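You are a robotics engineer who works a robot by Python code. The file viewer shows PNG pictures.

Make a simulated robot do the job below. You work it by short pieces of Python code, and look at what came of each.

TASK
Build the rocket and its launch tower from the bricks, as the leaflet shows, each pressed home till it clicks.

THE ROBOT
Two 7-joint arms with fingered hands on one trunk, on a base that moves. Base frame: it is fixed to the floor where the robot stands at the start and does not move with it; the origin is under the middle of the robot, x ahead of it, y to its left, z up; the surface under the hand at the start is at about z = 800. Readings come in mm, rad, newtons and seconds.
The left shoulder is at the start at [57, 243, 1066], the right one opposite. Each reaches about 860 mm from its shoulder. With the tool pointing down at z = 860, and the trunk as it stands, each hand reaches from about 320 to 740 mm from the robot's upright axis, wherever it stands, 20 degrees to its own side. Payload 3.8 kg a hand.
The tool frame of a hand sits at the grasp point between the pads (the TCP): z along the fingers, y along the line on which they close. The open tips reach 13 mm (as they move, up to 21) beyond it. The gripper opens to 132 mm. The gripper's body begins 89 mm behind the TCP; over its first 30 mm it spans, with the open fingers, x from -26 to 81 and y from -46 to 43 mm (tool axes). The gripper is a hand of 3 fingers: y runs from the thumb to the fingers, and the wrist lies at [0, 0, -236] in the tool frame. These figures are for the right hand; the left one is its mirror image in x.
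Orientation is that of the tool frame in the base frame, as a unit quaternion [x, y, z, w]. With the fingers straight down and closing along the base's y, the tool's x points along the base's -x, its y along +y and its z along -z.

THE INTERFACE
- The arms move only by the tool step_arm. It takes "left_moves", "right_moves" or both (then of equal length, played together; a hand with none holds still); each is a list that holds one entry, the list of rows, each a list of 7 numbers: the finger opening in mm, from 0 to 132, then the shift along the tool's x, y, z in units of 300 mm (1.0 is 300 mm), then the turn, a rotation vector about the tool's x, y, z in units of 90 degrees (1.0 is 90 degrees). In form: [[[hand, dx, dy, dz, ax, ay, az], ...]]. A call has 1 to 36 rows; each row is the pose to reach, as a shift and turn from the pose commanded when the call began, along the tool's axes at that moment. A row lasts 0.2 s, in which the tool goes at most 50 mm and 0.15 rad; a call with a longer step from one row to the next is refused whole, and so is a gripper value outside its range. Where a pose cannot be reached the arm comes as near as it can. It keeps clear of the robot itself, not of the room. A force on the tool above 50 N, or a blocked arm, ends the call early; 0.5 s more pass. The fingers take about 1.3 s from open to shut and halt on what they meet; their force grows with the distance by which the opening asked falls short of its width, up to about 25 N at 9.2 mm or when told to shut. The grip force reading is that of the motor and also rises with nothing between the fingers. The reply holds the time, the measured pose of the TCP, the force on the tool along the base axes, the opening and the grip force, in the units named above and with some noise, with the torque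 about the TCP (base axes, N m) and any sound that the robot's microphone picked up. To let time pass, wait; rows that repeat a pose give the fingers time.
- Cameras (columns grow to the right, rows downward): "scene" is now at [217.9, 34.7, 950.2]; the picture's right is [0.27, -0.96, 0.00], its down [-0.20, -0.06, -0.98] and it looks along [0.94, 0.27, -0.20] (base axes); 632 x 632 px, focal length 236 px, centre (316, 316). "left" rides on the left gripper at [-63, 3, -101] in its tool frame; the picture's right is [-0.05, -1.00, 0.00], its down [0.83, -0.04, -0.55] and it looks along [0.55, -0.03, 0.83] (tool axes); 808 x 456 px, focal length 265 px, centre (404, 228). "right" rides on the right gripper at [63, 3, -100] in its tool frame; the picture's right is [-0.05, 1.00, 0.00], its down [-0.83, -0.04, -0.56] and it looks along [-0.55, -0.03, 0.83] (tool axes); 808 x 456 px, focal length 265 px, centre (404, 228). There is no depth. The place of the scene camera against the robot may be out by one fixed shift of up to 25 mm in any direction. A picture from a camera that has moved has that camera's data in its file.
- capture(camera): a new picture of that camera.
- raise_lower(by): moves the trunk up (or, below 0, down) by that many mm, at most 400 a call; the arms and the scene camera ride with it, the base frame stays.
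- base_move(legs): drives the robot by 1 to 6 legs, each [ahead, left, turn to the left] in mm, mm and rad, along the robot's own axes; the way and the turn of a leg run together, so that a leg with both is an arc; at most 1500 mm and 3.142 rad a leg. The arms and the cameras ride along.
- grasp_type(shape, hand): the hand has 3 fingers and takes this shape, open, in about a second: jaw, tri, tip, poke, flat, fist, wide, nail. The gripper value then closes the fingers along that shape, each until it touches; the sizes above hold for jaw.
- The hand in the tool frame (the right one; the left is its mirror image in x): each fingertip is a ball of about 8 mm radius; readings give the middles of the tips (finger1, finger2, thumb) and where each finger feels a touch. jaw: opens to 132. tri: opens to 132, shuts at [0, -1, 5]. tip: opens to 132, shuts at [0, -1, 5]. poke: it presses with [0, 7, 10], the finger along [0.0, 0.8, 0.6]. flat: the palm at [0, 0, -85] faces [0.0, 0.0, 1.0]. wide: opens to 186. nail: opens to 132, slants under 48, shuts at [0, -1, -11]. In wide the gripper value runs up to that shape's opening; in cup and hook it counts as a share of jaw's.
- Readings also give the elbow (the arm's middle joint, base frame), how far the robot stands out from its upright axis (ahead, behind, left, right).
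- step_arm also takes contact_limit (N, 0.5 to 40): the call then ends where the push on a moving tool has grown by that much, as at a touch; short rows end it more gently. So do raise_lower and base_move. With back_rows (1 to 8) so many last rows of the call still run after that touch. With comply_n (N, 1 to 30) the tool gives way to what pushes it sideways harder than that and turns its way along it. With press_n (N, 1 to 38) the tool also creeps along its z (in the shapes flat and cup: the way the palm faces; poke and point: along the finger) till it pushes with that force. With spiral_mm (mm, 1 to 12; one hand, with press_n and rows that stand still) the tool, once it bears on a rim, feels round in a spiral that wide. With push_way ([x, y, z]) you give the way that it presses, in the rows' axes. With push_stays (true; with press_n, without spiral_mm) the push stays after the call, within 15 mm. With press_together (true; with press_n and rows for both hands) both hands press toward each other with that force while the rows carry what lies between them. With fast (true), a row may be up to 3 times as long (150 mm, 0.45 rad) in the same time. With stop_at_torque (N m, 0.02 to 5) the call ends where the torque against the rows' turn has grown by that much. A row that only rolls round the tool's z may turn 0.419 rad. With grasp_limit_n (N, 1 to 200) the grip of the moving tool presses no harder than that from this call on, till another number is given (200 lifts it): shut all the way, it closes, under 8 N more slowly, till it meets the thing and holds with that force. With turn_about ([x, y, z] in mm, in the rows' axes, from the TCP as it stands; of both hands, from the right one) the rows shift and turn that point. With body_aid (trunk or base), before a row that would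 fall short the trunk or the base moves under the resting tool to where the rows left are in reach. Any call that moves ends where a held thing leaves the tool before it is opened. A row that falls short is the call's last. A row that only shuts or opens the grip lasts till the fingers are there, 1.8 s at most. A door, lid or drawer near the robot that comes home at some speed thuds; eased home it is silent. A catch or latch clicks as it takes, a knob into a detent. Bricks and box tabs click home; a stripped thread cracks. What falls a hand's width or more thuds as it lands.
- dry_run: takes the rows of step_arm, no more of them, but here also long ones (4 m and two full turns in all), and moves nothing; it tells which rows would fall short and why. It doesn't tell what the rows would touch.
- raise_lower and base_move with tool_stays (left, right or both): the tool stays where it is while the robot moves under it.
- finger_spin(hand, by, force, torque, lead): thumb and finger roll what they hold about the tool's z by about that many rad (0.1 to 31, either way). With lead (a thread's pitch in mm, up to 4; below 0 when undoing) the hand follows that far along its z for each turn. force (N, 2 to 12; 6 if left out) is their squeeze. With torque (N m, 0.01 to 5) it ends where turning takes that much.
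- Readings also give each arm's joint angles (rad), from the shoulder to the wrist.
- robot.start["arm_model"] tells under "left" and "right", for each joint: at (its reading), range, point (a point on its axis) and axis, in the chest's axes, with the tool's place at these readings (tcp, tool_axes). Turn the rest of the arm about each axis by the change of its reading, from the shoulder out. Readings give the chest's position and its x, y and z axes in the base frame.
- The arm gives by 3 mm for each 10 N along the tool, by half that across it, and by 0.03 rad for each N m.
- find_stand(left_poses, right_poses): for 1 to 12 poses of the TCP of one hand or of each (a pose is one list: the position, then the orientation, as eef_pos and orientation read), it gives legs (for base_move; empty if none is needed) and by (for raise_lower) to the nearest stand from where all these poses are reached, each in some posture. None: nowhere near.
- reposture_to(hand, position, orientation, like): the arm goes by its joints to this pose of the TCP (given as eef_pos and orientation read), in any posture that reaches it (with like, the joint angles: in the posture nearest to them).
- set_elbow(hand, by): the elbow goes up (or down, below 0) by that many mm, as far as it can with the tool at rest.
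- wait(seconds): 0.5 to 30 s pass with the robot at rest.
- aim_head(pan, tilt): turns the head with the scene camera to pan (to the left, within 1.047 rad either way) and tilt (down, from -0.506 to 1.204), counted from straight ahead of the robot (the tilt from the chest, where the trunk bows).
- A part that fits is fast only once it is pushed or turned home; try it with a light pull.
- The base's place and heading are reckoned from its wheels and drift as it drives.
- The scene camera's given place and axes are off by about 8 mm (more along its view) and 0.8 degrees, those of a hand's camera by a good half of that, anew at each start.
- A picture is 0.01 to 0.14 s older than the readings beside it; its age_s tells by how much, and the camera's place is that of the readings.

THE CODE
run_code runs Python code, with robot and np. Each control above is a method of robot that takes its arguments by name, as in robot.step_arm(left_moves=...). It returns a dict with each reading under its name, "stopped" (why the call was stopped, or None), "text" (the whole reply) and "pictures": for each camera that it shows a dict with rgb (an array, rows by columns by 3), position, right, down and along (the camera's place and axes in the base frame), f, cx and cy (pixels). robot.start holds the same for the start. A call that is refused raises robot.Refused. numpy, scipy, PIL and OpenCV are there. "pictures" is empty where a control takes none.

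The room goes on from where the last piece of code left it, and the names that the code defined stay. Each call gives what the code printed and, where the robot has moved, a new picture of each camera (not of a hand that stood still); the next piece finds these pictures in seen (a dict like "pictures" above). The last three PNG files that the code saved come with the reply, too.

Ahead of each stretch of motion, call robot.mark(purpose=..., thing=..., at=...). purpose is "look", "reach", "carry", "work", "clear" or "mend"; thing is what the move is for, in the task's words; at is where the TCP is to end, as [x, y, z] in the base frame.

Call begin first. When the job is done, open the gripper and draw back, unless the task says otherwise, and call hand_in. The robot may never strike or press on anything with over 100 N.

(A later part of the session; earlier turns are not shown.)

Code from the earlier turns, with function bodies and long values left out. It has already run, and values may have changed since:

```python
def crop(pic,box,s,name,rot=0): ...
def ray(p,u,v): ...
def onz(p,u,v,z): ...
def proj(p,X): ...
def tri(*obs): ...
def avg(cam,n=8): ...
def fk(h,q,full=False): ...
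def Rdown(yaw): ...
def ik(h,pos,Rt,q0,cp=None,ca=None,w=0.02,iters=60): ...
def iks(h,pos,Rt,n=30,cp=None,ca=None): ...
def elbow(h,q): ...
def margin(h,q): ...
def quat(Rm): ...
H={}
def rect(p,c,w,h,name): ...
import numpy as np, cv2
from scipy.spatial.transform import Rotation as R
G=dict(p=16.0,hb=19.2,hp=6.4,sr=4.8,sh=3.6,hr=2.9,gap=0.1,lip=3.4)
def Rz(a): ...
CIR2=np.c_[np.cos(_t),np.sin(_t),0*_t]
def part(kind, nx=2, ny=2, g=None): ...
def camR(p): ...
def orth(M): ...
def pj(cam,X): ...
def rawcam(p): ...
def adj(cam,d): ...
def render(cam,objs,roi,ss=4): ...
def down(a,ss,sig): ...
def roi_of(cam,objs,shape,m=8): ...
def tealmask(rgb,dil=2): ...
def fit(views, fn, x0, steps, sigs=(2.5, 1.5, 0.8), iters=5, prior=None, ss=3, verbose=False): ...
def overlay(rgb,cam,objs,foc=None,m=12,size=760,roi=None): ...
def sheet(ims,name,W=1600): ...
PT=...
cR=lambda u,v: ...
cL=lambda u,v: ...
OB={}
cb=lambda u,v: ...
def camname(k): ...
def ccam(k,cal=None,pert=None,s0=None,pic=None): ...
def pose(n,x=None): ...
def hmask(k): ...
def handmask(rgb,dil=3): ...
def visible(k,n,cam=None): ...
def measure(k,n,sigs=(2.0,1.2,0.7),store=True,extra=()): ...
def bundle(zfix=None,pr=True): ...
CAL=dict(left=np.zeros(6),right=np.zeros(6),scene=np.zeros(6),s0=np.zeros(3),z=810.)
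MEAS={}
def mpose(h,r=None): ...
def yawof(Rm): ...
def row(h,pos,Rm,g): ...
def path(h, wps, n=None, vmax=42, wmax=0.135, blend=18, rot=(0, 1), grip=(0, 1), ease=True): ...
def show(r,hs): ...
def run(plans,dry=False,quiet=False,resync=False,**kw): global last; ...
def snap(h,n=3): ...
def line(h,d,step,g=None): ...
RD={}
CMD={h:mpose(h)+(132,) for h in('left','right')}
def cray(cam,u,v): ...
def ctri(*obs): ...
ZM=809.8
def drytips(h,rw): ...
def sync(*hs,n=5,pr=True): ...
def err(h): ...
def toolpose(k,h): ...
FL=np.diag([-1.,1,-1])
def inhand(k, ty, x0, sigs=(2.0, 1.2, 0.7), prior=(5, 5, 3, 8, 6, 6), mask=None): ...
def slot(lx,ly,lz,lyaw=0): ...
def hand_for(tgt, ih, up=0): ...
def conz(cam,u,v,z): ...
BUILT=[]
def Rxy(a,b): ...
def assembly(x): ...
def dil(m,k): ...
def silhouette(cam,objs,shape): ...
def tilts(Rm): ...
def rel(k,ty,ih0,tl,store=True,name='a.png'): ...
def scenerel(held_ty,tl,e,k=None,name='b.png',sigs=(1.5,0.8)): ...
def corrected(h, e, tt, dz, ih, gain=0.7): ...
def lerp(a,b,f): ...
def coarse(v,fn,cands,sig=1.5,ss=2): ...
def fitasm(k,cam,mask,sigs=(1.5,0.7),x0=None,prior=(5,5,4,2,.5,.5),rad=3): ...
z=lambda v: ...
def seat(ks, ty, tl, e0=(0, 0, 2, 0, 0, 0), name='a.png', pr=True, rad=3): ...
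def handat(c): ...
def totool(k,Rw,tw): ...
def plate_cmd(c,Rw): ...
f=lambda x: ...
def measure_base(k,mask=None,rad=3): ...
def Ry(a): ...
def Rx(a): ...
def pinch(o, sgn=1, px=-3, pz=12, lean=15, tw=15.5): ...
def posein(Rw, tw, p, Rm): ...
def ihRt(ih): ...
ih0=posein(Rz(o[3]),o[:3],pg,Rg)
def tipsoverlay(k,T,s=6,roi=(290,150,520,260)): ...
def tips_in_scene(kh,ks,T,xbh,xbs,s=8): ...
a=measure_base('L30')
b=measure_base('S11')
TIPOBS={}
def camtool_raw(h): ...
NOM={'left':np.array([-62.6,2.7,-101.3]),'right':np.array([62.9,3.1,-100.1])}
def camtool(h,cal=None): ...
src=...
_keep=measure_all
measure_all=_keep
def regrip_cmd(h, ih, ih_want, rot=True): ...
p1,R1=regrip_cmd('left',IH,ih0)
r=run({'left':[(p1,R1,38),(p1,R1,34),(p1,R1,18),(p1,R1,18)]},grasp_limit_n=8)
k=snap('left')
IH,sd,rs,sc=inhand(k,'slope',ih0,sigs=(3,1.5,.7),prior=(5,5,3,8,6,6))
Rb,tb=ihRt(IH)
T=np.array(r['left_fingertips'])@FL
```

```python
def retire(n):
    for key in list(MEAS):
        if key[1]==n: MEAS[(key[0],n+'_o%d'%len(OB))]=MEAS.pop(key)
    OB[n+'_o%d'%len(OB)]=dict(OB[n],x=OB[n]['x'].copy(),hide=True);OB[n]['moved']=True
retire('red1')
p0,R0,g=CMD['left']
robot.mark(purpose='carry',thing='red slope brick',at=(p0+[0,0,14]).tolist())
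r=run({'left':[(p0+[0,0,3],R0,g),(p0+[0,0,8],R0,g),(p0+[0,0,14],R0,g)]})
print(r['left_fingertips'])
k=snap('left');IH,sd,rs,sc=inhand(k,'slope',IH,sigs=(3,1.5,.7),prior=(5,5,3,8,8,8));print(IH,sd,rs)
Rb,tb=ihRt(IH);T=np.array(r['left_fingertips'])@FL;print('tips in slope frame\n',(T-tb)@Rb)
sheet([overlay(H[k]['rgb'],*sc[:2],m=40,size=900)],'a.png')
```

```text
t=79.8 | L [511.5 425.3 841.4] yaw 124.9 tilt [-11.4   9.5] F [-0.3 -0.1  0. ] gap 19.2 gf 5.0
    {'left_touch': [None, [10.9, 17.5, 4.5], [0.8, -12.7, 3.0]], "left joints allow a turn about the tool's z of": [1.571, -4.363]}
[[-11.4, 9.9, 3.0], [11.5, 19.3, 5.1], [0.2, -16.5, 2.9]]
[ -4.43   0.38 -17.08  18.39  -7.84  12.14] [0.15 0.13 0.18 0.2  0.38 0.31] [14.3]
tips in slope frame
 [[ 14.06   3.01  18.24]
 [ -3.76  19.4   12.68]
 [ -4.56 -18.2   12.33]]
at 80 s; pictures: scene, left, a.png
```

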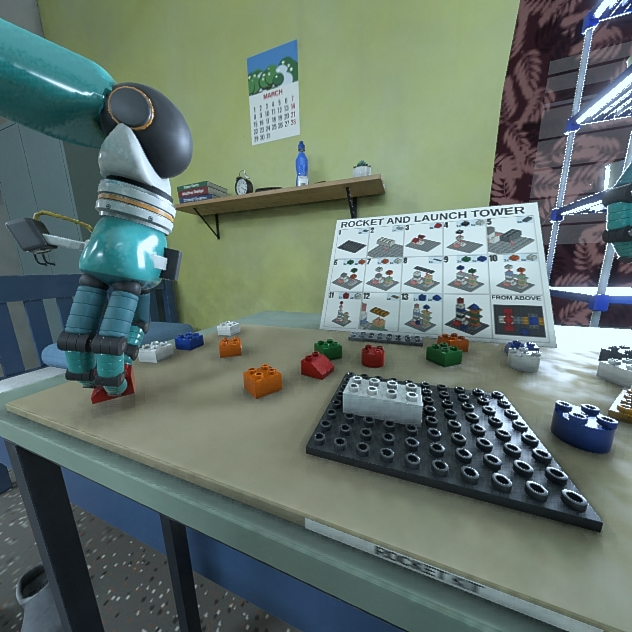

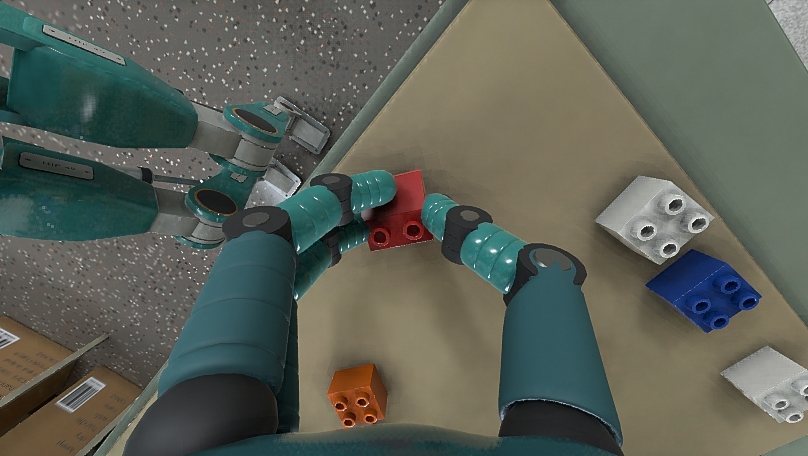

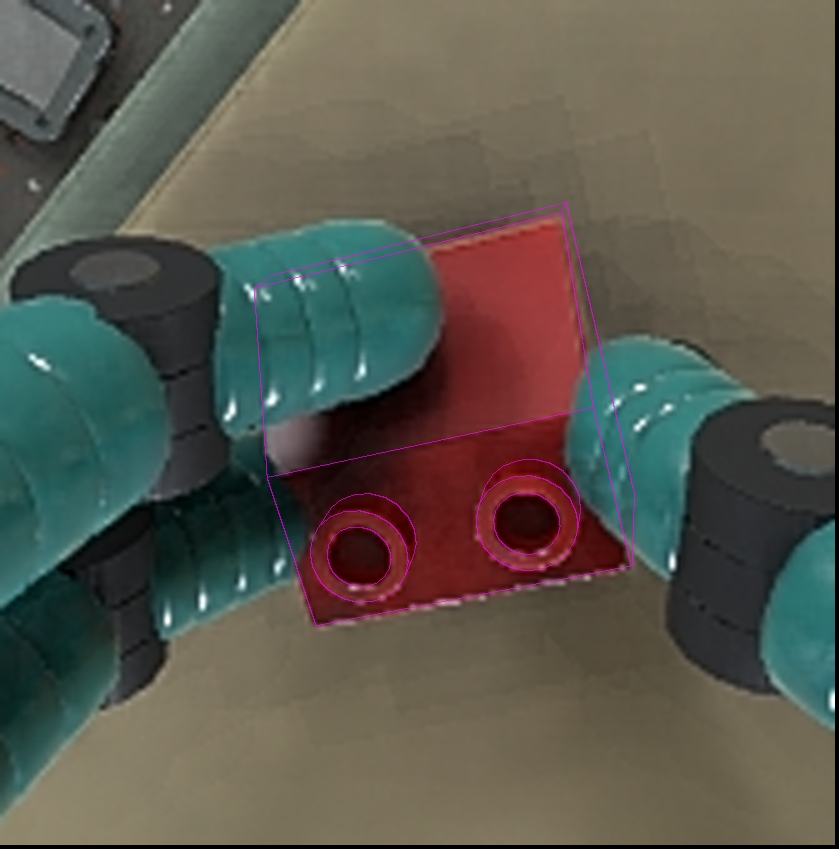

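```python
src=open('blib.py').read()
src=src.replace("                hp=v.get('hp',5.0)\n","""                hp=v.get('hp',5.0)
                for li,l in enumerate(ls):
                    if l>0 and 1<=(l-1)%NL<=8 and not(objs[(l-1)//NL][0]['kind']=='slope' and (l-1)%NL==5):
                        top=np.where(ls==1+((l-1)//NL)*NL)[0]
                        if len(top) and C[:,top[0]].sum()>20:
                            ct_=C[:,top[0]]**3;mu[li]=0.75*(ct_@y)/ct_.sum();reg[li,li]=4.0
""")
open('blib.py','w').write(src)
_G=dict(G);exec(src);G.update(_G)
IH,sd,rs,sc=inhand(k,'slope',IH+[0,0,0,0,0,3],sigs=(1.5,.7),prior=(5,5,3,8,8,8));print(IH,sd,rs)
sheet([overlay(H[k]['rgb'],*sc[:2],m=20,size=700)],'a.png')
def hand_to(tl,ih,off=(0,0,0)):
    b=OB['base']['x'];Rb,tb=ihRt(ih);Rw=Rz(b[3]+tl[3]);tw=b[:3]+Rz(b[3])@(np.array(tl[:3],float)+off)
    Lh=Rw@Rb.T;return tw-Lh@tb,Lh@FL
TL=np.array([-32,32,6.4,180.])
p1,R1=hand_to(TL,IH,(-4,0,9));pa,_=hand_to(TL,IH,(-10,45,12));print(p1,yawof(R1),R1[:,2])
pl=path('left',([CMD['left'][0]+[0,-15,4],pa,p1],R1,CMD['left'][2]),vmax=24,wmax=.09,blend=10,rot=(.03,.85));print(len(pl))
r=run({'left':pl},dry=True)
```

```text
[ -3.88   0.05 -16.57  18.75  -8.77  11.53] [0.15 0.12 0.19 0.21 0.37 0.29] [14.2]
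[517.54 169.47 842.01] 157.76926866073927 [-0.24 -0.06 -0.97]
13
DRY every row is in reach
left fingertips at the last pose, as now bent (base frame): [[502.0, 165.0, 843.0], [520.0, 147.0, 837.0], [523.0, 185.0, 836.0]]
at 80 s; pictures: scene, a.png
```

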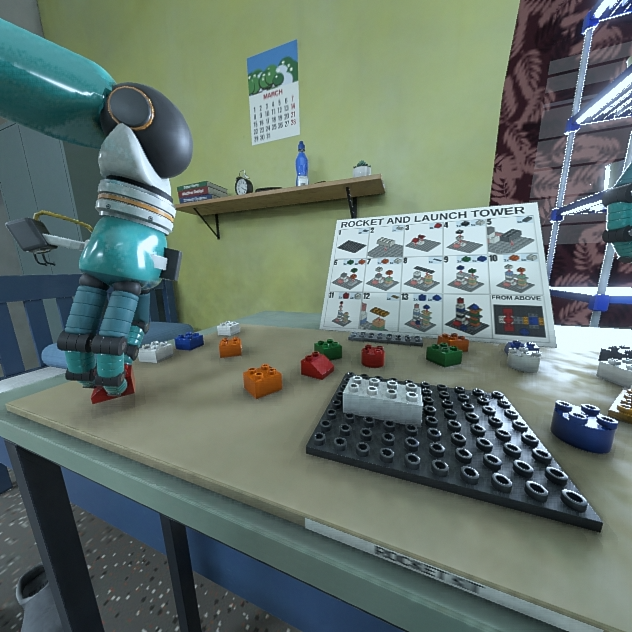

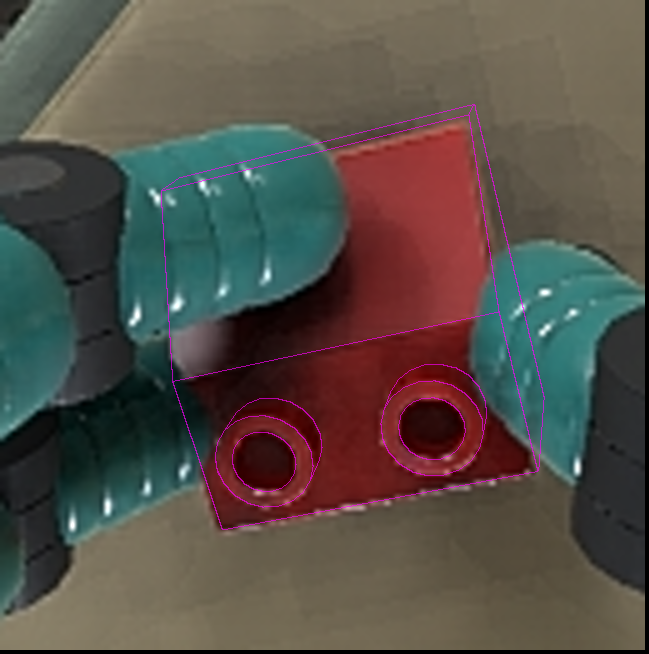

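```python
src=open('blib.py').read()
old=src[src.index("                for li,l in enumerate(ls):"):src.index("                off=0\n")]
src=src.replace(old,"""                tie=[]
                for li,l in enumerate(ls):
                    if l>0 and 1<=(l-1)%NL<=8 and (C[:,li]>0.8).sum()<25:
                        top=np.where(ls==1+((l-1)//NL)*NL)[0]
                        if len(top) and C[:,top[0]].sum()>20:
                            ct_=C[:,top[0]]**3;tie.append((li,(ct_@y)/ct_.sum()))
""")
src=src.replace("                    r0=y-C@col;","""                    for li,bc in tie: col[li]=bc*np.clip(col[li]@bc/(bc@bc),0.25,1.3)
                    r0=y-C@col;""")
src=src.replace("                lut=np.zeros((len(objs)*NL+2,3),np.float32);lut[:]=y.mean(0);lut[ls]=col","""                lut=np.zeros((len(objs)*NL+2,3),np.float32);lut[:]=y.mean(0)
                for kk in range(len(objs)):
                    if 1+kk*NL in ls: lut[1+kk*NL:1+(kk+1)*NL]=0.75*col[list(ls).index(1+kk*NL)]
                lut[ls]=col
                for li,bc in tie: reg[li,li]=30.""")
open('blib.py','w').write(src)
_G=dict(G);exec(src);G.update(_G);ims=[]
for x0 in([-4.4,.4,-17,18.4,-5,15],[-6,0,-17,17,-4,20]):
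    IH,sd,rs,sc=inhand(k,'slope',x0,sigs=(2,1.2,.7),prior=(5,5,3,8,8,8));print(IH,sd,rs);ims.append(overlay(H[k]['rgb'],*sc[:2],m=20,size=700))
sheet(ims,'a.png')
```

```text
Traceback (most recent call last):
  File "code73", line 21, in <module>
    IH,sd,rs,sc=inhand(k,'slope',x0,sigs=(2,1.2,.7),prior=(5,5,3,8,8,8));print(IH,sd,rs);ims.append(overlay(H[k]['rgb'],*sc[:2],m=20,size=700))
                ~~~~~~^^^^^^^^^^^^^^^^^^^^^^^^^^^^^^^^^^^^^^^^^^^^^^^^^^
NameError: name 'HP' is not defined
at 80 s; pictures: none, as the robot has not moved
```

```python
src=open('blib.py').read()
src=src.replace("                off=0\n","""                def HP(r,w):
                    a=np.zeros(band.shape+(r.shape[1],),np.float32);a[band]=r*w[:,None];ww=np.zeros(band.shape,np.float32);ww[band]=w
                    s=hp+sig
                    return r-cv2.GaussianBlur(a,(0,0),s).reshape(a.shape)[band]/(cv2.GaussianBlur(ww,(0,0),s)[band][:,None]+1e-6)
                off=0
""")
open('blib.py','w').write(src)
_G=dict(G);exec(src);G.update(_G);ims=[]
for x0 in([-4.4,.4,-17,18.4,-5,15],[-6,0,-17,17,-4,20]):
    IH,sd,rs,sc=inhand(k,'slope',x0,sigs=(2,1.2,.7),prior=(5,5,3,8,8,8));print(IH,sd,rs);ims.append(overlay(H[k]['rgb'],*sc[:2],m=20,size=700))
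sheet(ims,'a.png')
```

```text
[ -5.92   1.04 -18.54  17.4   -5.91  13.45] [0.16 0.11 0.23 0.24 0.34 0.31] [15.3]
[ -6.16   1.08 -18.71  17.34  -5.77  13.77] [0.15 0.11 0.22 0.23 0.32 0.32] [15.3]
at 80 s; pictures: a.png
```

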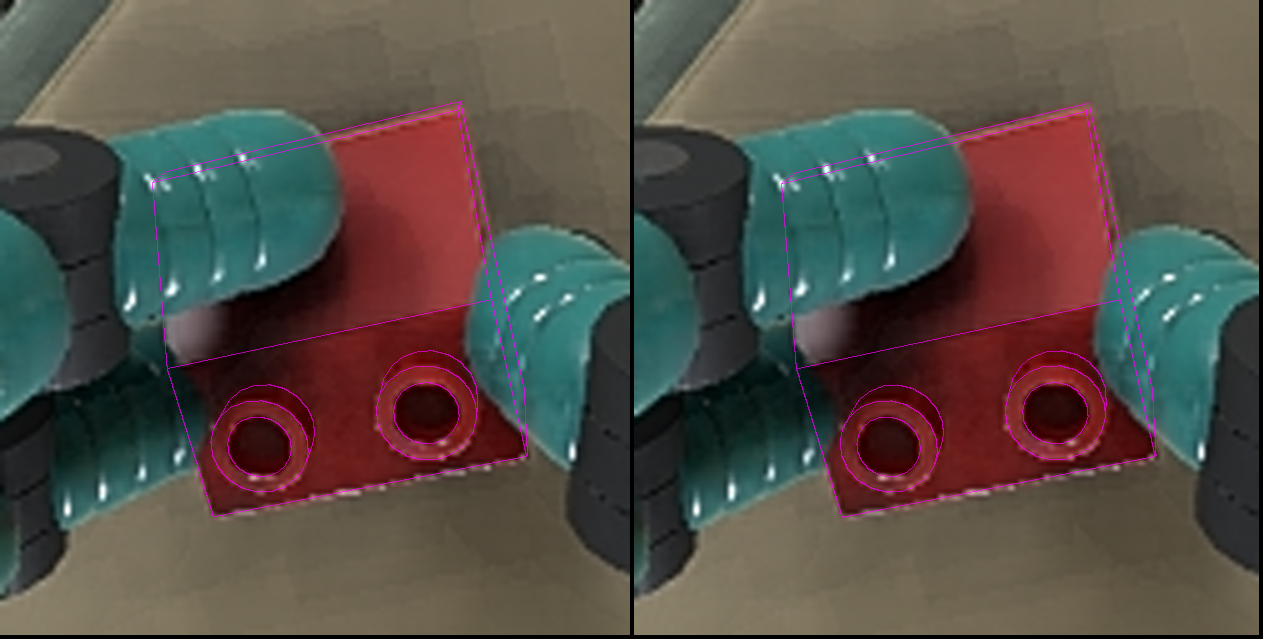

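```python
lib9=r'''
def todeg6(Rl,t,yaw0=0):
    z=Rl[:,2];ax=np.cross([0,0,1],z);an=np.degrees(np.arccos(np.clip(z[2],-1,1)));ax=ax/(np.linalg.norm(ax)+1e-12)*an
    Y=Rxy(ax[0],ax[1]).T@Rl
    return np.r_[t,(np.degrees(np.arctan2(Y[1,0],Y[0,0]))-yaw0+180)%360-180,ax[:2]]
def where(h,ty,tl,ih0=None,e0=None,ks=None,name='a.png',scene=True,prior=(3,3,3,4,4,4),upd=True):
    # brick against its seat, in plate axes: e = dx,dy,dz,yaw,tilt about x,tilt about y
    ks=ks or ([snap(h)] if h else [])+([snap('scene')] if scene else []);tl=np.array(tl,float);b=OB['base']['x'];P=PT[ty];V=[];AS=[];xbs=[]
    if h:
        cam=ccam(ks[0]);ct=camtool(h);Q=cam[0]@(FL@ct[0]).T;q=cam[1]-Q@(FL@ct[1])
    if ih0 is not None:
        ih0=inhand(ks[0],ty,ih0,prior=(2,2,1.5,4,2,2))[0];Rb,tb=ihRt(ih0);g=(P,Q@Rb,q+Q@tb)
    else: g=(P,Rz(b[3])@Rxy(e0[4],e0[5])@Rz(tl[3]+e0[3]),b[:3]+Rz(b[3])@(tl[:3]+e0[:3]))
    for k in ks:
        cam=ccam(k);rgb=H[k]['rgb'];hm=handmask(rgb,2);m=dil(hm,8)|dil(silhouette(cam,[g],rgb.shape),6)
        xb,sd,rs=fitasm(k,cam,m,rad=3 if k[0]!='S' else 2);AS.append((cam,assembly(xb)));V.append(dict(rgb=rgb,mask=hm));xbs.append(xb)
        print('  ',k,'base',xb,rs)
    n=1+len(BUILT)
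    if ih0 is not None:
        A=AS[0][1][0];e0=todeg6(A[1].T@g[1],A[1].T@(g[2]-A[2])-tl[:3],tl[3])
    fn=lambda x:[(cam,A+[(P,A[0][1]@Rxy(x[4],x[5])@Rz(tl[3]+x[3]),A[0][2]+A[0][1]@(tl[:3]+x[:3]))],[n]) for cam,A in AS]
    x,sd,rs,_=fit(V,fn,e0,[.2,.2,.2,.6,.6,.6],sigs=(2,1.2,.7),prior=prior,ss=4)
    print('  start',np.array(e0),'\nbrick-seat',x,'+-',sd,rs);ih=None
    if h:
        o=fn(x)[0][1][n];ih=todeg6(Q.T@o[1],Q.T@(o[2]-q));print('  inhand',ih)
    if upd:
        w=np.array([2. if k[0]=='S' else 1. for k in ks]);m=(np.array(xbs)[:,[0,1,3]]*w[:,None]).sum(0)/w.sum();OB['base']['x'][[0,1,3]]=0.5*m+0.5*b[[0,1,3]]
    ims=[overlay(v['rgb'],c,o,roi=roi_of(c,[o[n]],v['rgb'].shape,40 if k[0]!='S' else 30),size=800) for k,v,(c,o,f) in zip(ks,V,fn(x))]
    sheet(ims,name,1700)
    return x,ih
def corrected(h,e,ih,off,gain=0.7):
    p0,R0,g=CMD[h];B=Rz(OB['base']['x'][3]);c=p0+R0@FL@np.array(ih[:3])
    dR=R.from_rotvec(B@np.radians([-e[4]*gain,-e[5]*gain,-e[3]])).as_matrix()
    return (c+B@(np.array(off,float)-e[:3])+dR@(p0-c),dR@R0,g)
'''
open('blib9.py','w').write(lib9);exec(lib9)
IH=np.array([-5.7,0.9,-18.2,17.4,-5.8,13.7])
p1,R1=hand_to(TL,IH,(-4,0,9));pa,_=hand_to(TL,IH,(-10,45,12))
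pl=path('left',([CMD['left'][0]+[0,-15,4],pa,p1],R1,CMD['left'][2]),vmax=24,wmax=.09,blend=10,rot=(.03,.85))
robot.mark(purpose='carry',thing='red slope brick',at=p1.tolist())
r=run({'left':pl})
if not r['stopped']: e,IH=where('left','slope',TL,IH)
```

```text
t=82.9 | L [516.6 168.7 845.4] yaw 159.0 tilt [-14.8  -0.2] F [0.6 1.2 0.7] gap 17.9 gf 0.8
    {'left_touch': [None, [11.1, 14.2, 6.4], [1.2, -15.2, 3.9]], "left joints allow a turn about the tool's z of": [2.618, -4.189]}
   L35 base [548.55 132.98 809.2   -4.44  -0.     0.17] [19.3]
   S12 base [550.27 132.14 809.81  -4.38  -0.09  -0.  ] [33.4]
  start [-5.1   2.13 11.3   0.09  2.73 -0.07] 
brick-seat [-5.12  0.79 10.05 -0.92 -0.4   1.05] +- [0.07 0.05 0.04 0.16 0.17 0.18] [12.9 14. ]
  inhand [ -4.81  -0.37 -18.23  16.38  -5.06  12.8 ]
at 83 s; pictures: scene, left, a.png
```

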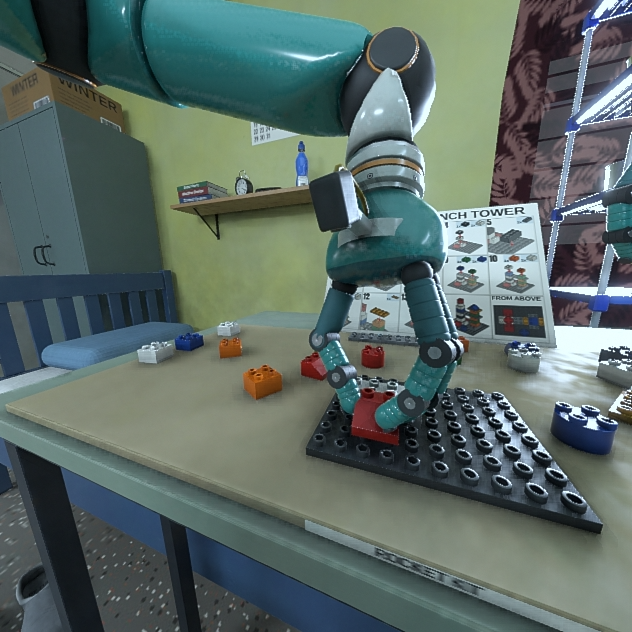

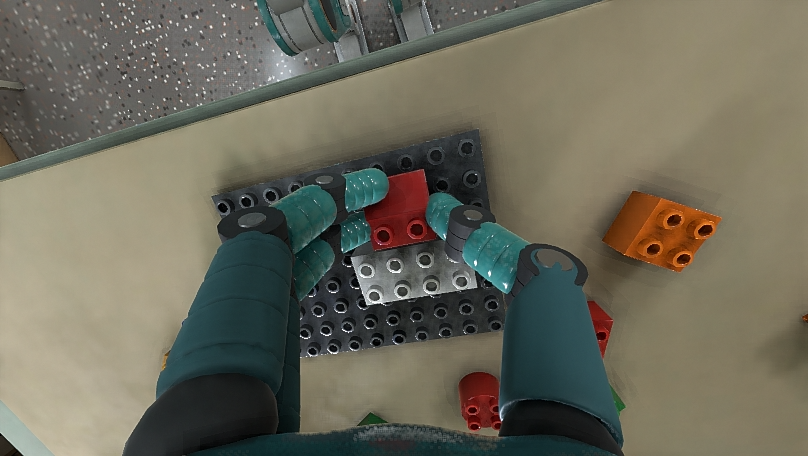

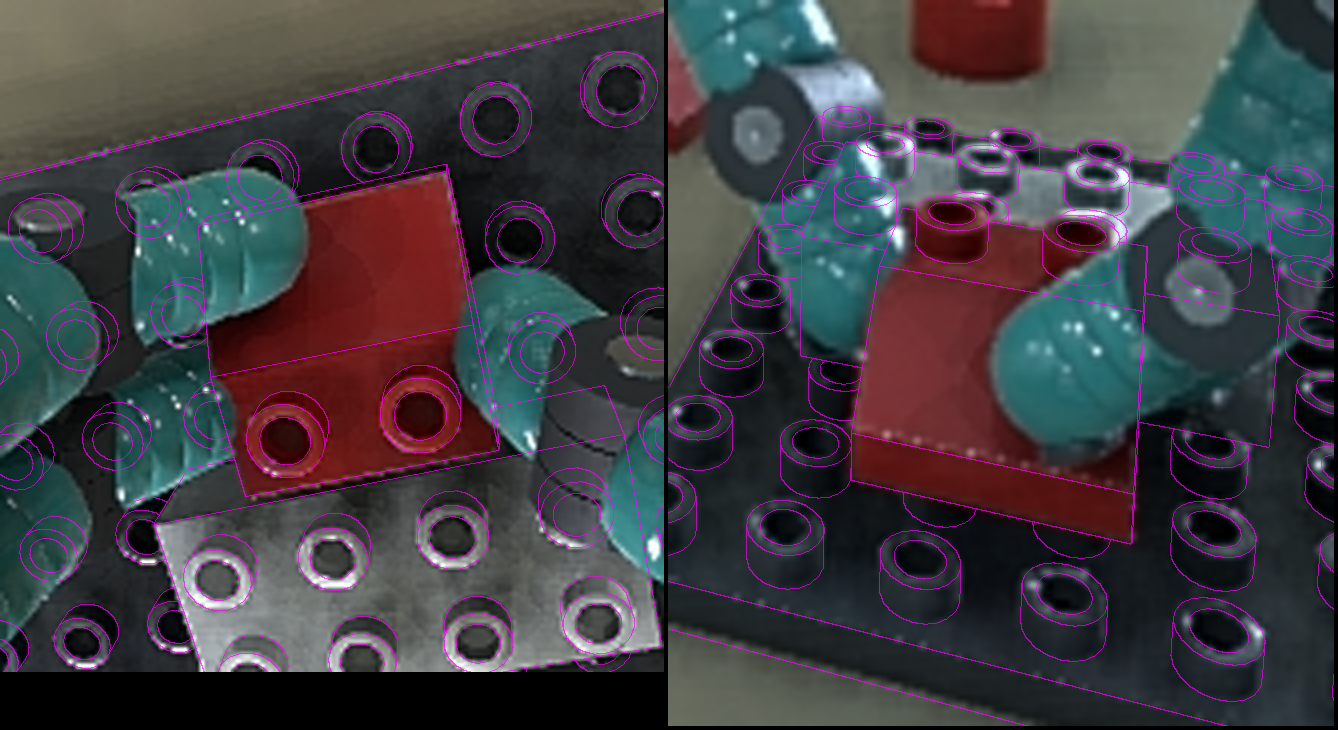

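```python
w=corrected('left',e,IH,(-0.2,0,5.8));w=w[:2]+(15,)
r=run({'left':[lerp(CMD['left'],w,.65),w]})
e,IH=where('left','slope',TL,IH)
```

```text
t=83.8 | L [522.6 167.9 839.3] yaw 159.8 tilt [-14.2  -0.3] F [-0.4  0.3  0.8] gap 17.4 gf 7.4
    {'left_touch': [None, [11.2, 16.3, 5.8], [0.4, -13.0, 3.2]], "left joints allow a turn about the tool's z of": [2.618, -4.189]}
   L36 base [551.9  132.99 810.99  -4.55   0.05  -0.01] [19.3]
   S13 base [551.26 132.   809.83  -4.55  -0.09   0.01] [33.]
  start [-0.74  2.24  7.72  1.89  6.78 -1.76] 
brick-seat [-0.6   0.04  5.75  0.54  2.   -0.3 ] +- [0.08 0.06 0.06 0.17 0.21 0.21] [14.7 15.2]
  inhand [ -5.     0.81 -17.7   17.09  -7.39  12.77]
at 84 s; pictures: scene, left, a.png
```

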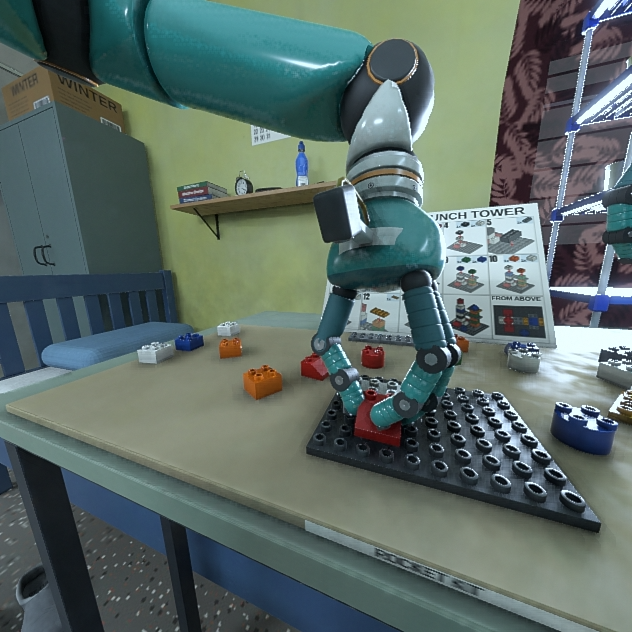

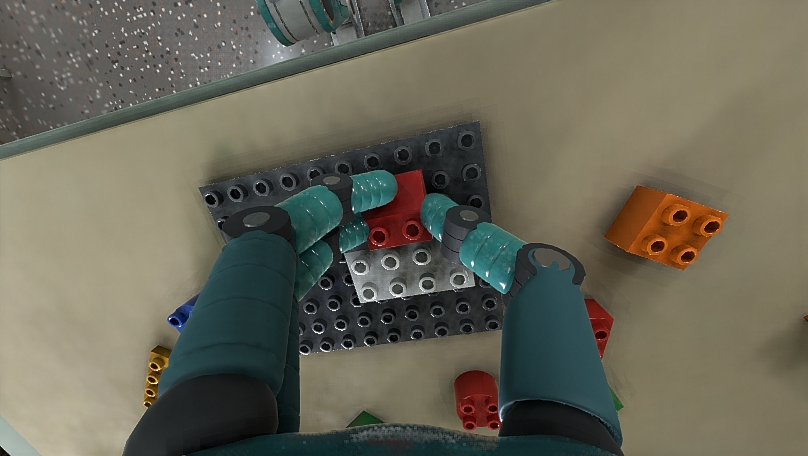

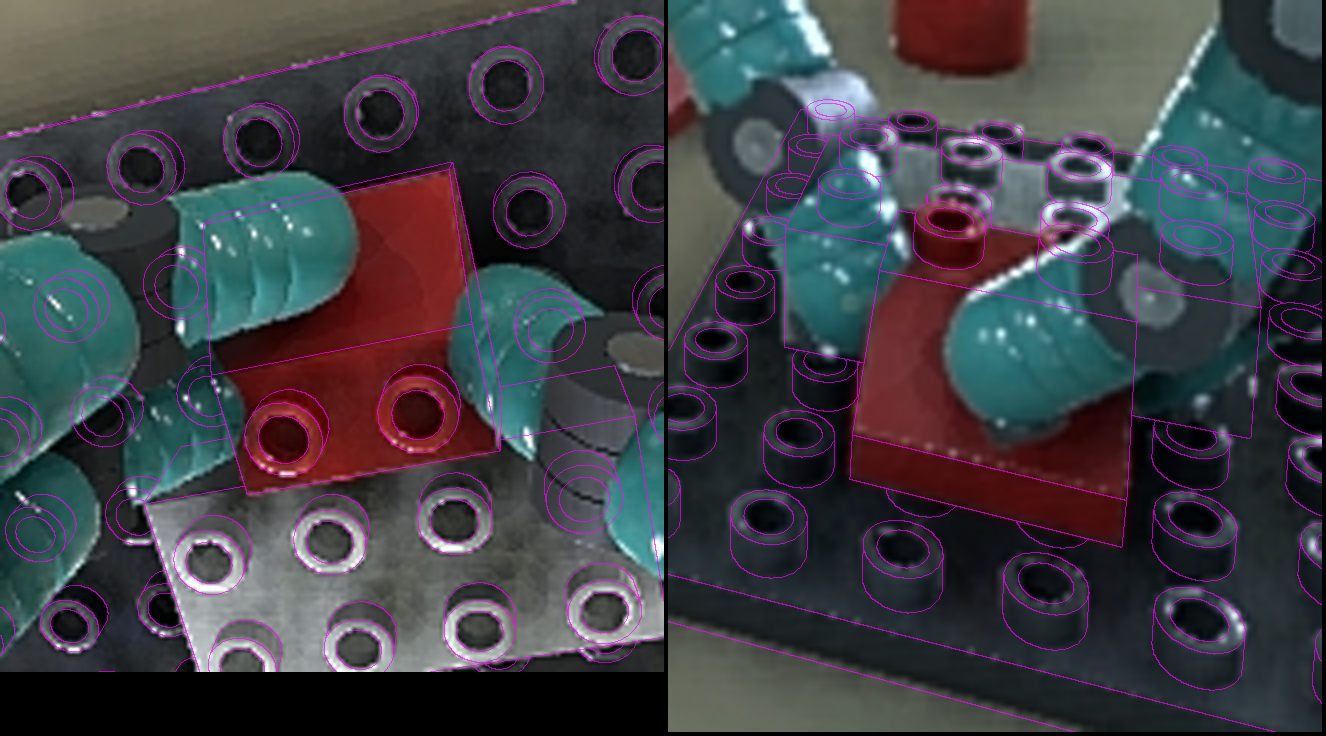

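```python
w=corrected('left',e,IH,(-0.3,0,2.5))
robot.mark(purpose='work',thing='red slope brick',at=w[0].tolist())
def down_way(h): return (CMD[h][1].T@[0,0,-1.]).tolist()
r=run({'left':[w]*4},press_n=9,push_way=down_way('left'))
sync('left')
e,IH=where('left','slope',TL,IH)
```

```text
t=84.8 | L [522.6 168.4 834.2] yaw 159.3 tilt [-14.2  -1.7] F [-2.9  2.3 11.4] gap 17.7 gf 6.8
    {'left_mean force': [-1.56, 0.64, 7.24], 'right_mean force': [-0.01, -0.02, -0.28], "left joints allow a turn about the tool's z of": [2.618, -4.189]}
sync left shift [-0.03  0.58 -2.53] [ 3.1  1.3 -1.2] | meas-cmd [ 0.03 -0.58  2.53] [-3.1 -1.3  1.2]
   L37 base [551.41 131.43 809.95  -4.35   0.16   0.11] [19.2]
   S14 base [551.8  131.62 809.68  -4.47  -0.08  -0.01] [34.1]
  start [-0.3   1.51  3.98  0.65  3.8  -6.54] 
brick-seat [-0.31  0.03  3.17 -0.17  0.45 -5.7 ] +- [0.07 0.07 0.06 0.16 0.21 0.19] [14.  15.9]
  inhand [ -5.18   0.92 -14.56  16.91  -9.    17.88]
at 85 s; pictures: scene, left, a.png
```

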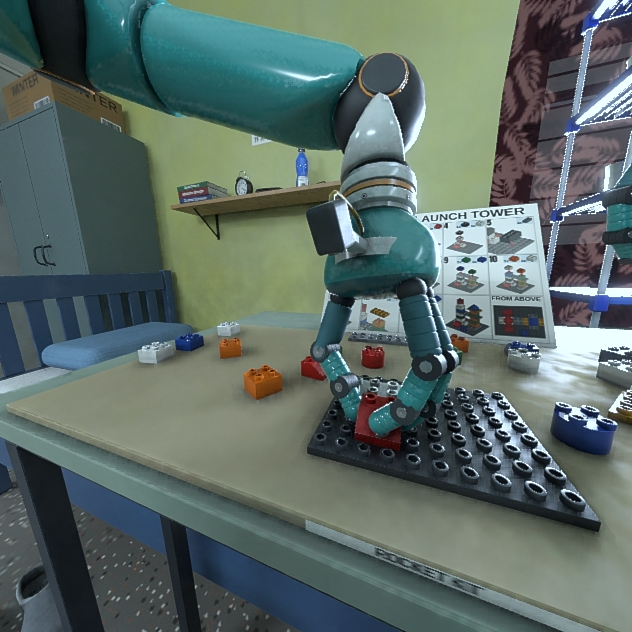

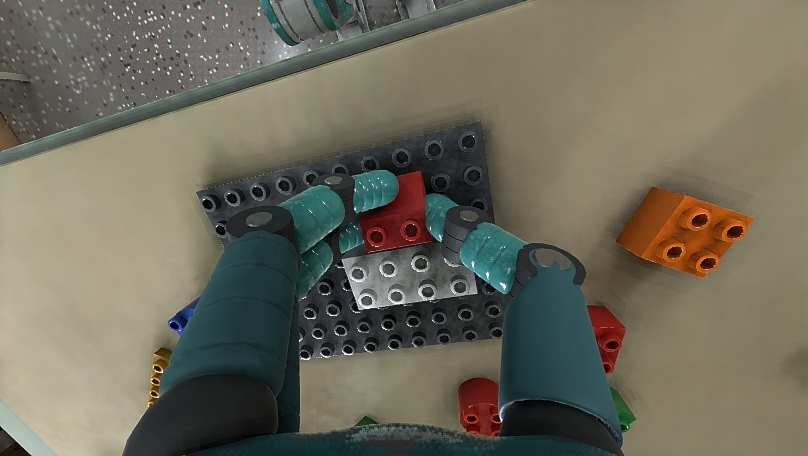

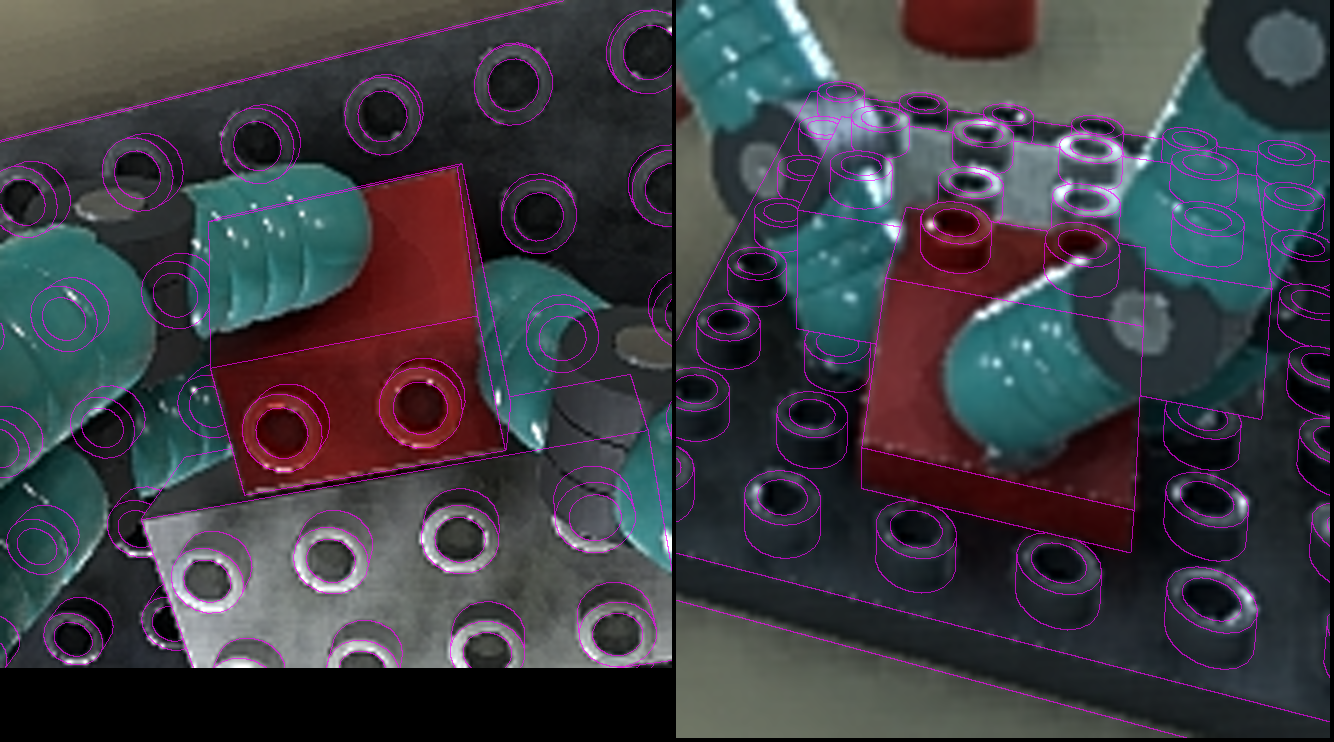

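```python
p0,R0,g=CMD['left'];S=slot(*TL)
def press_pose_slope(S,up,sgn=1,px=-6.5,tw=31):
    Rs=Rz(S[3]);Lh=Rs@(Rz(-tw) if sgn>0 else Rz(180+tw))
    return S[:3]+Rs@[px,0,23.7+13+up]-Lh@[-6.0*sgn,-0.4,0],Lh@FL
pp,Rp_=press_pose_slope(S,9)
a=(p0+[-.5,0,3],R0,27);b=(p0+[-1.5,0,5],R0,35);c=(p0+[-1.5,0,16],R0,35);d=(np.r_[p0[:2]+[-1,0],pp[2]-2],R0,33);end=(pp,Rp_,4)
m1=lerp(d,end,.35)[:2]+(26,);m2=lerp(d,end,.7)[:2]+(14,)
print(p0,pp)
r=run({'left':[a,b,c,d,m1,m2,end,end]},grasp_limit_n=200)
print(r['left_fingertips'])
e,_=where('left','slope',TL,e0=np.array([-.3,0,3.4,0,0,-3.]))
```

```text
[522.57 168.98 831.67] [523.16 168.97 861.9 ]
t=86.9 | L [524.  169.1 861.2] yaw 144.8 tilt [-0.1 -0.2] F [-0.3 -0.1 -0.2] gap 7.3 gf 5.0
    {"left joints allow a turn about the tool's z of": [2.443, -4.014]}
[[-12.3, 9.7, 5.3], [11.8, 10.9, 4.7], [0.9, -10.8, 3.3]]
   L38 base [552.86 133.03 809.92  -4.68  -0.03   0.12] [18.5]
   S15 base [552.41 132.72 809.86  -4.65  -0.05   0.06] [33.2]
  start [-0.3  0.   3.4  0.   0.  -3. ] 
brick-seat [-0.19 -0.17  4.63 -0.71  2.66 -9.95] +- [0.07 0.05 0.11 0.16 0.24 0.3 ] [11.2 15.8]
  inhand [ -2.16   1.69 -40.69  29.74  -7.53   7.16]
at 87 s; pictures: scene, left, a.png
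```

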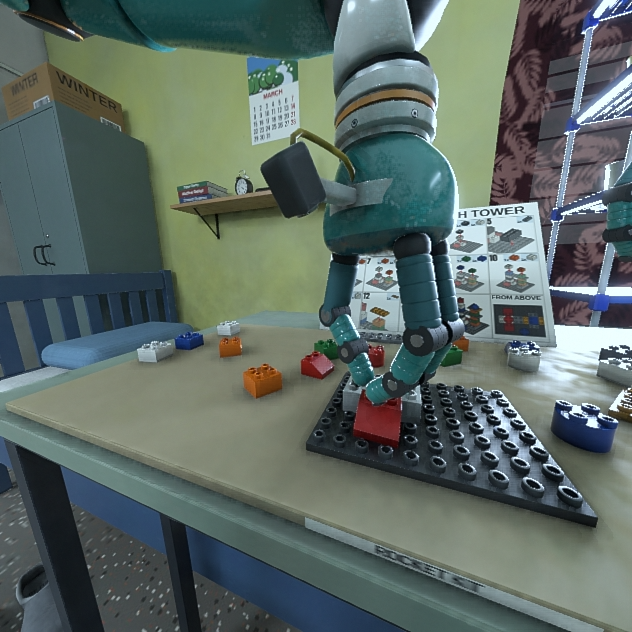

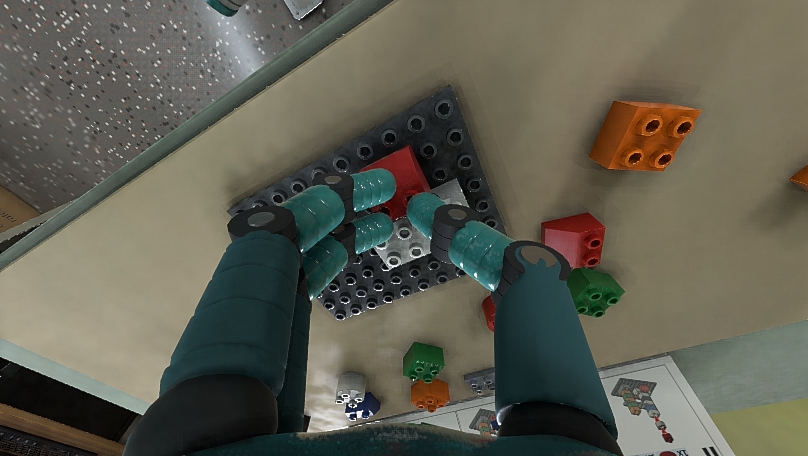

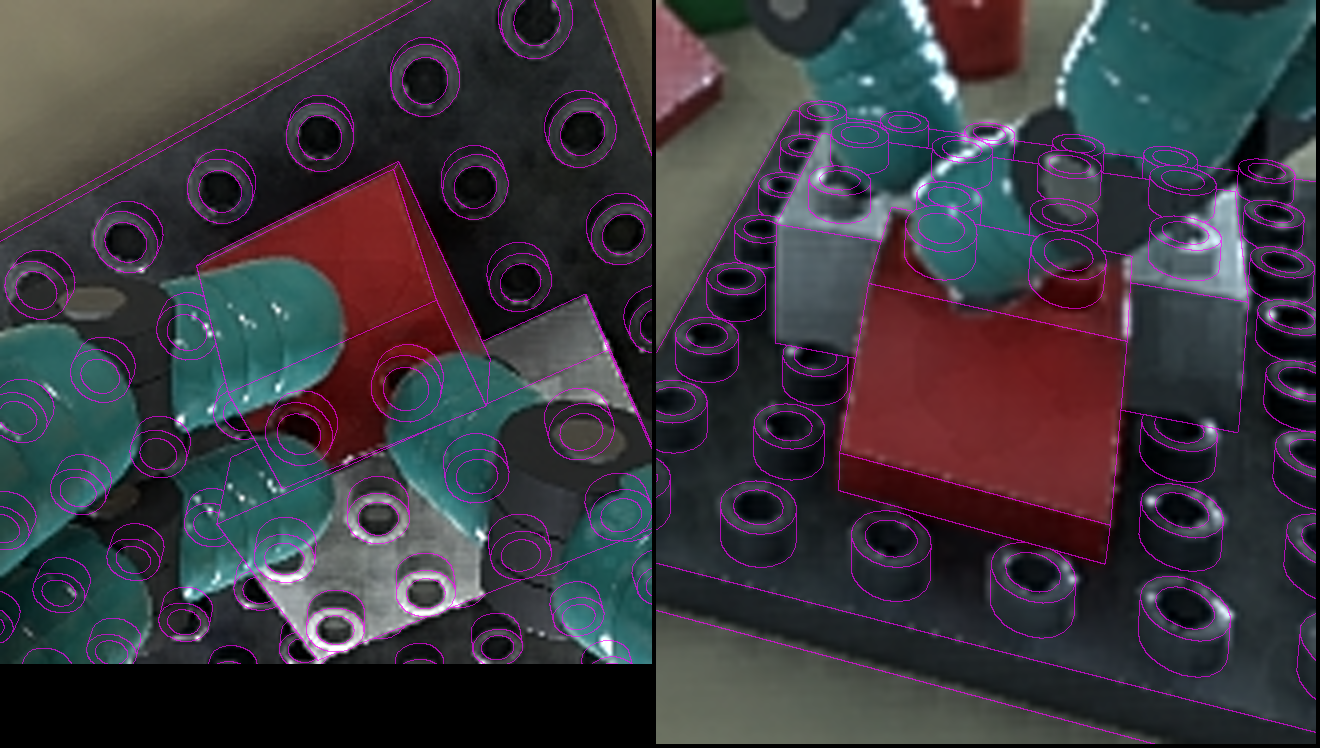

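```python
p0,R0,g=CMD['left'];w=(p0+[0,0.5,-2],R0,g)
r=run({'left':[w]*7},press_n=20)
print(r['left_fingertips'])
sync('left')
e,_=where('left','slope',TL,e0=np.array([0,0,1.0,0,0,-2.]))
```

```text
t=88.8 | L [522.  166.  847.2] yaw 144.7 tilt [ 0.4 -0.7] F [-1.3 -3.5 13.9] gap 4.6 gf 5.3
    {'left_mean force': [-0.5, 0.0, 14.1], 'left_touch': [None, [10.5, 1.6, 7.5], [3.4, -3.0, 5.5]], 'right_mean force': [0.05, -0.06, -0.02], "left joints allow a turn about the tool's z of": [2.443, -4.189], 'heard': 'click'}
[[-12.2, 7.2, 3.4], [11.7, 3.6, 1.1], [-0.2, -4.2, 0.9]]
sync left shift [ 0.73  3.33 -4.66] [12.2  6.7 -2.2] | meas-cmd [-0.73 -3.33  4.66] [-12.2  -6.7   2.2]
   L39 base [552.24 133.84 809.97  -4.7    0.08  -0.01] [18.7]
   S16 base [552.14 133.02 809.91  -4.65  -0.08   0.12] [33.6]
  start [ 0.  0.  1.  0.  0. -2.] 
brick-seat [ 0.05 -0.25  0.11 -0.32 -0.69  1.47] +- [0.06 0.04 0.11 0.16 0.22 0.32] [10.9 12. ]
  inhand [ -0.4   -0.98 -31.89  30.34   0.93  -1.62]
at 89 s; pictures: scene, left, a.png
```

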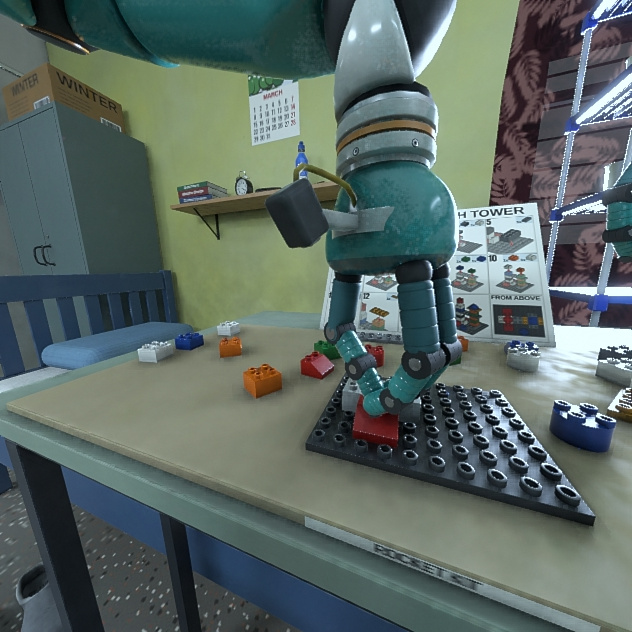

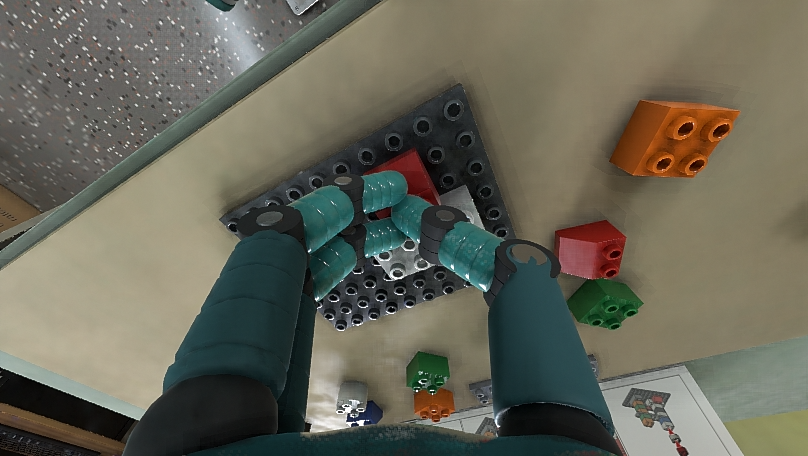

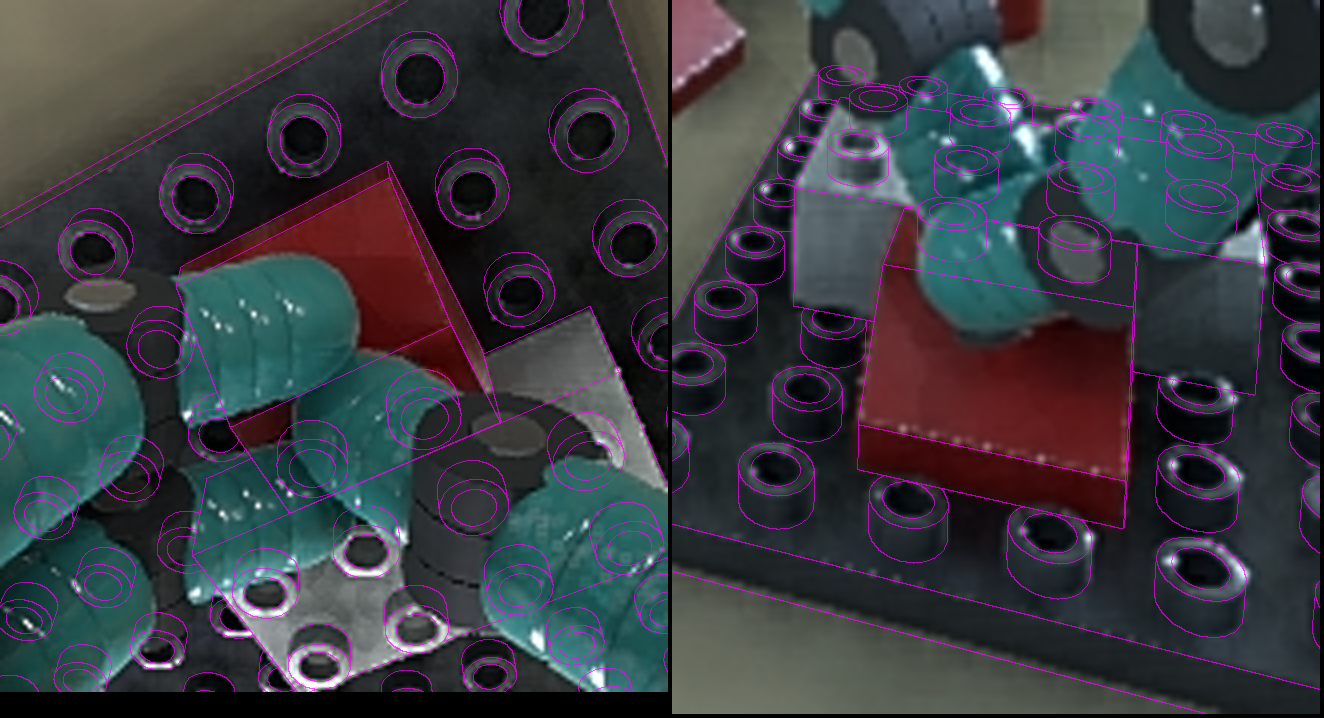

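```python
BUILT.append(('slope',list(TL),'red1'))
def liftoff(h,dz=(5,10,17,26),check=True):
    p0,R0,g=CMD[h]
    r=run({h:[(p0+[0,0,z],R0,g) for z in dz]})
    if check:
        kS=snap('scene',2);xb=measure_base(kS,rad=2);OB['base']['x'][[0,1,3]]=xb[[0,1,3]]
    return r
robot.mark(purpose='clear',thing='red slope brick',at=(CMD['left'][0]+[0,0,26]).tolist())
def measure_base(k,mask=None,rad=3):
    cam=ccam(k);m=dil(handmask(H[k]['rgb']),8) if mask is None else mask
    xb,sd,rs=fitasm(k,cam,m,rad=rad);print(k,'base',xb,rs);return xb
for key in list(MEAS):
    if key[1]=='base': MEAS[(key[0],'base_old2')]=MEAS.pop(key)
OB['base_old2']=dict(ty='base',x=np.array([550.44,132.21,ZM,-4.37]),hide=True)
src=open('blib2.py').read().replace("'base',ob['base'],sd[22+3*ns.index('base'):][:3],","");open('blib2.py','w').write(src)
_keep=measure_all;exec(src);measure_all=_keep
r=liftoff('left');print(r['left_fingertips'])
```

```text
t=90.1 STOP:stopped in row 4 (left hand): the held thing left the tool; the commanded pose is now the measured one | L [523.6 168.5 857.4] yaw 144.6 tilt [ 0.2 -0.2] F [-0.1  0.1 -0.2] gap 4.1 gf 0.1
    {"left joints allow a turn about the tool's z of": [2.443, -4.014], 'stopped in row 4 (left hand)': 'the held thing left the tool; the commanded pose is now the measured one'}
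S17 base [553.44 136.33 809.66  -5.28  -0.08  -0.  ] [32.]
[[-12.1, 9.6, 4.8], [12.0, 9.9, 5.3], [-0.5, -10.9, 3.7]]
at 90 s; pictures: scene, left
```

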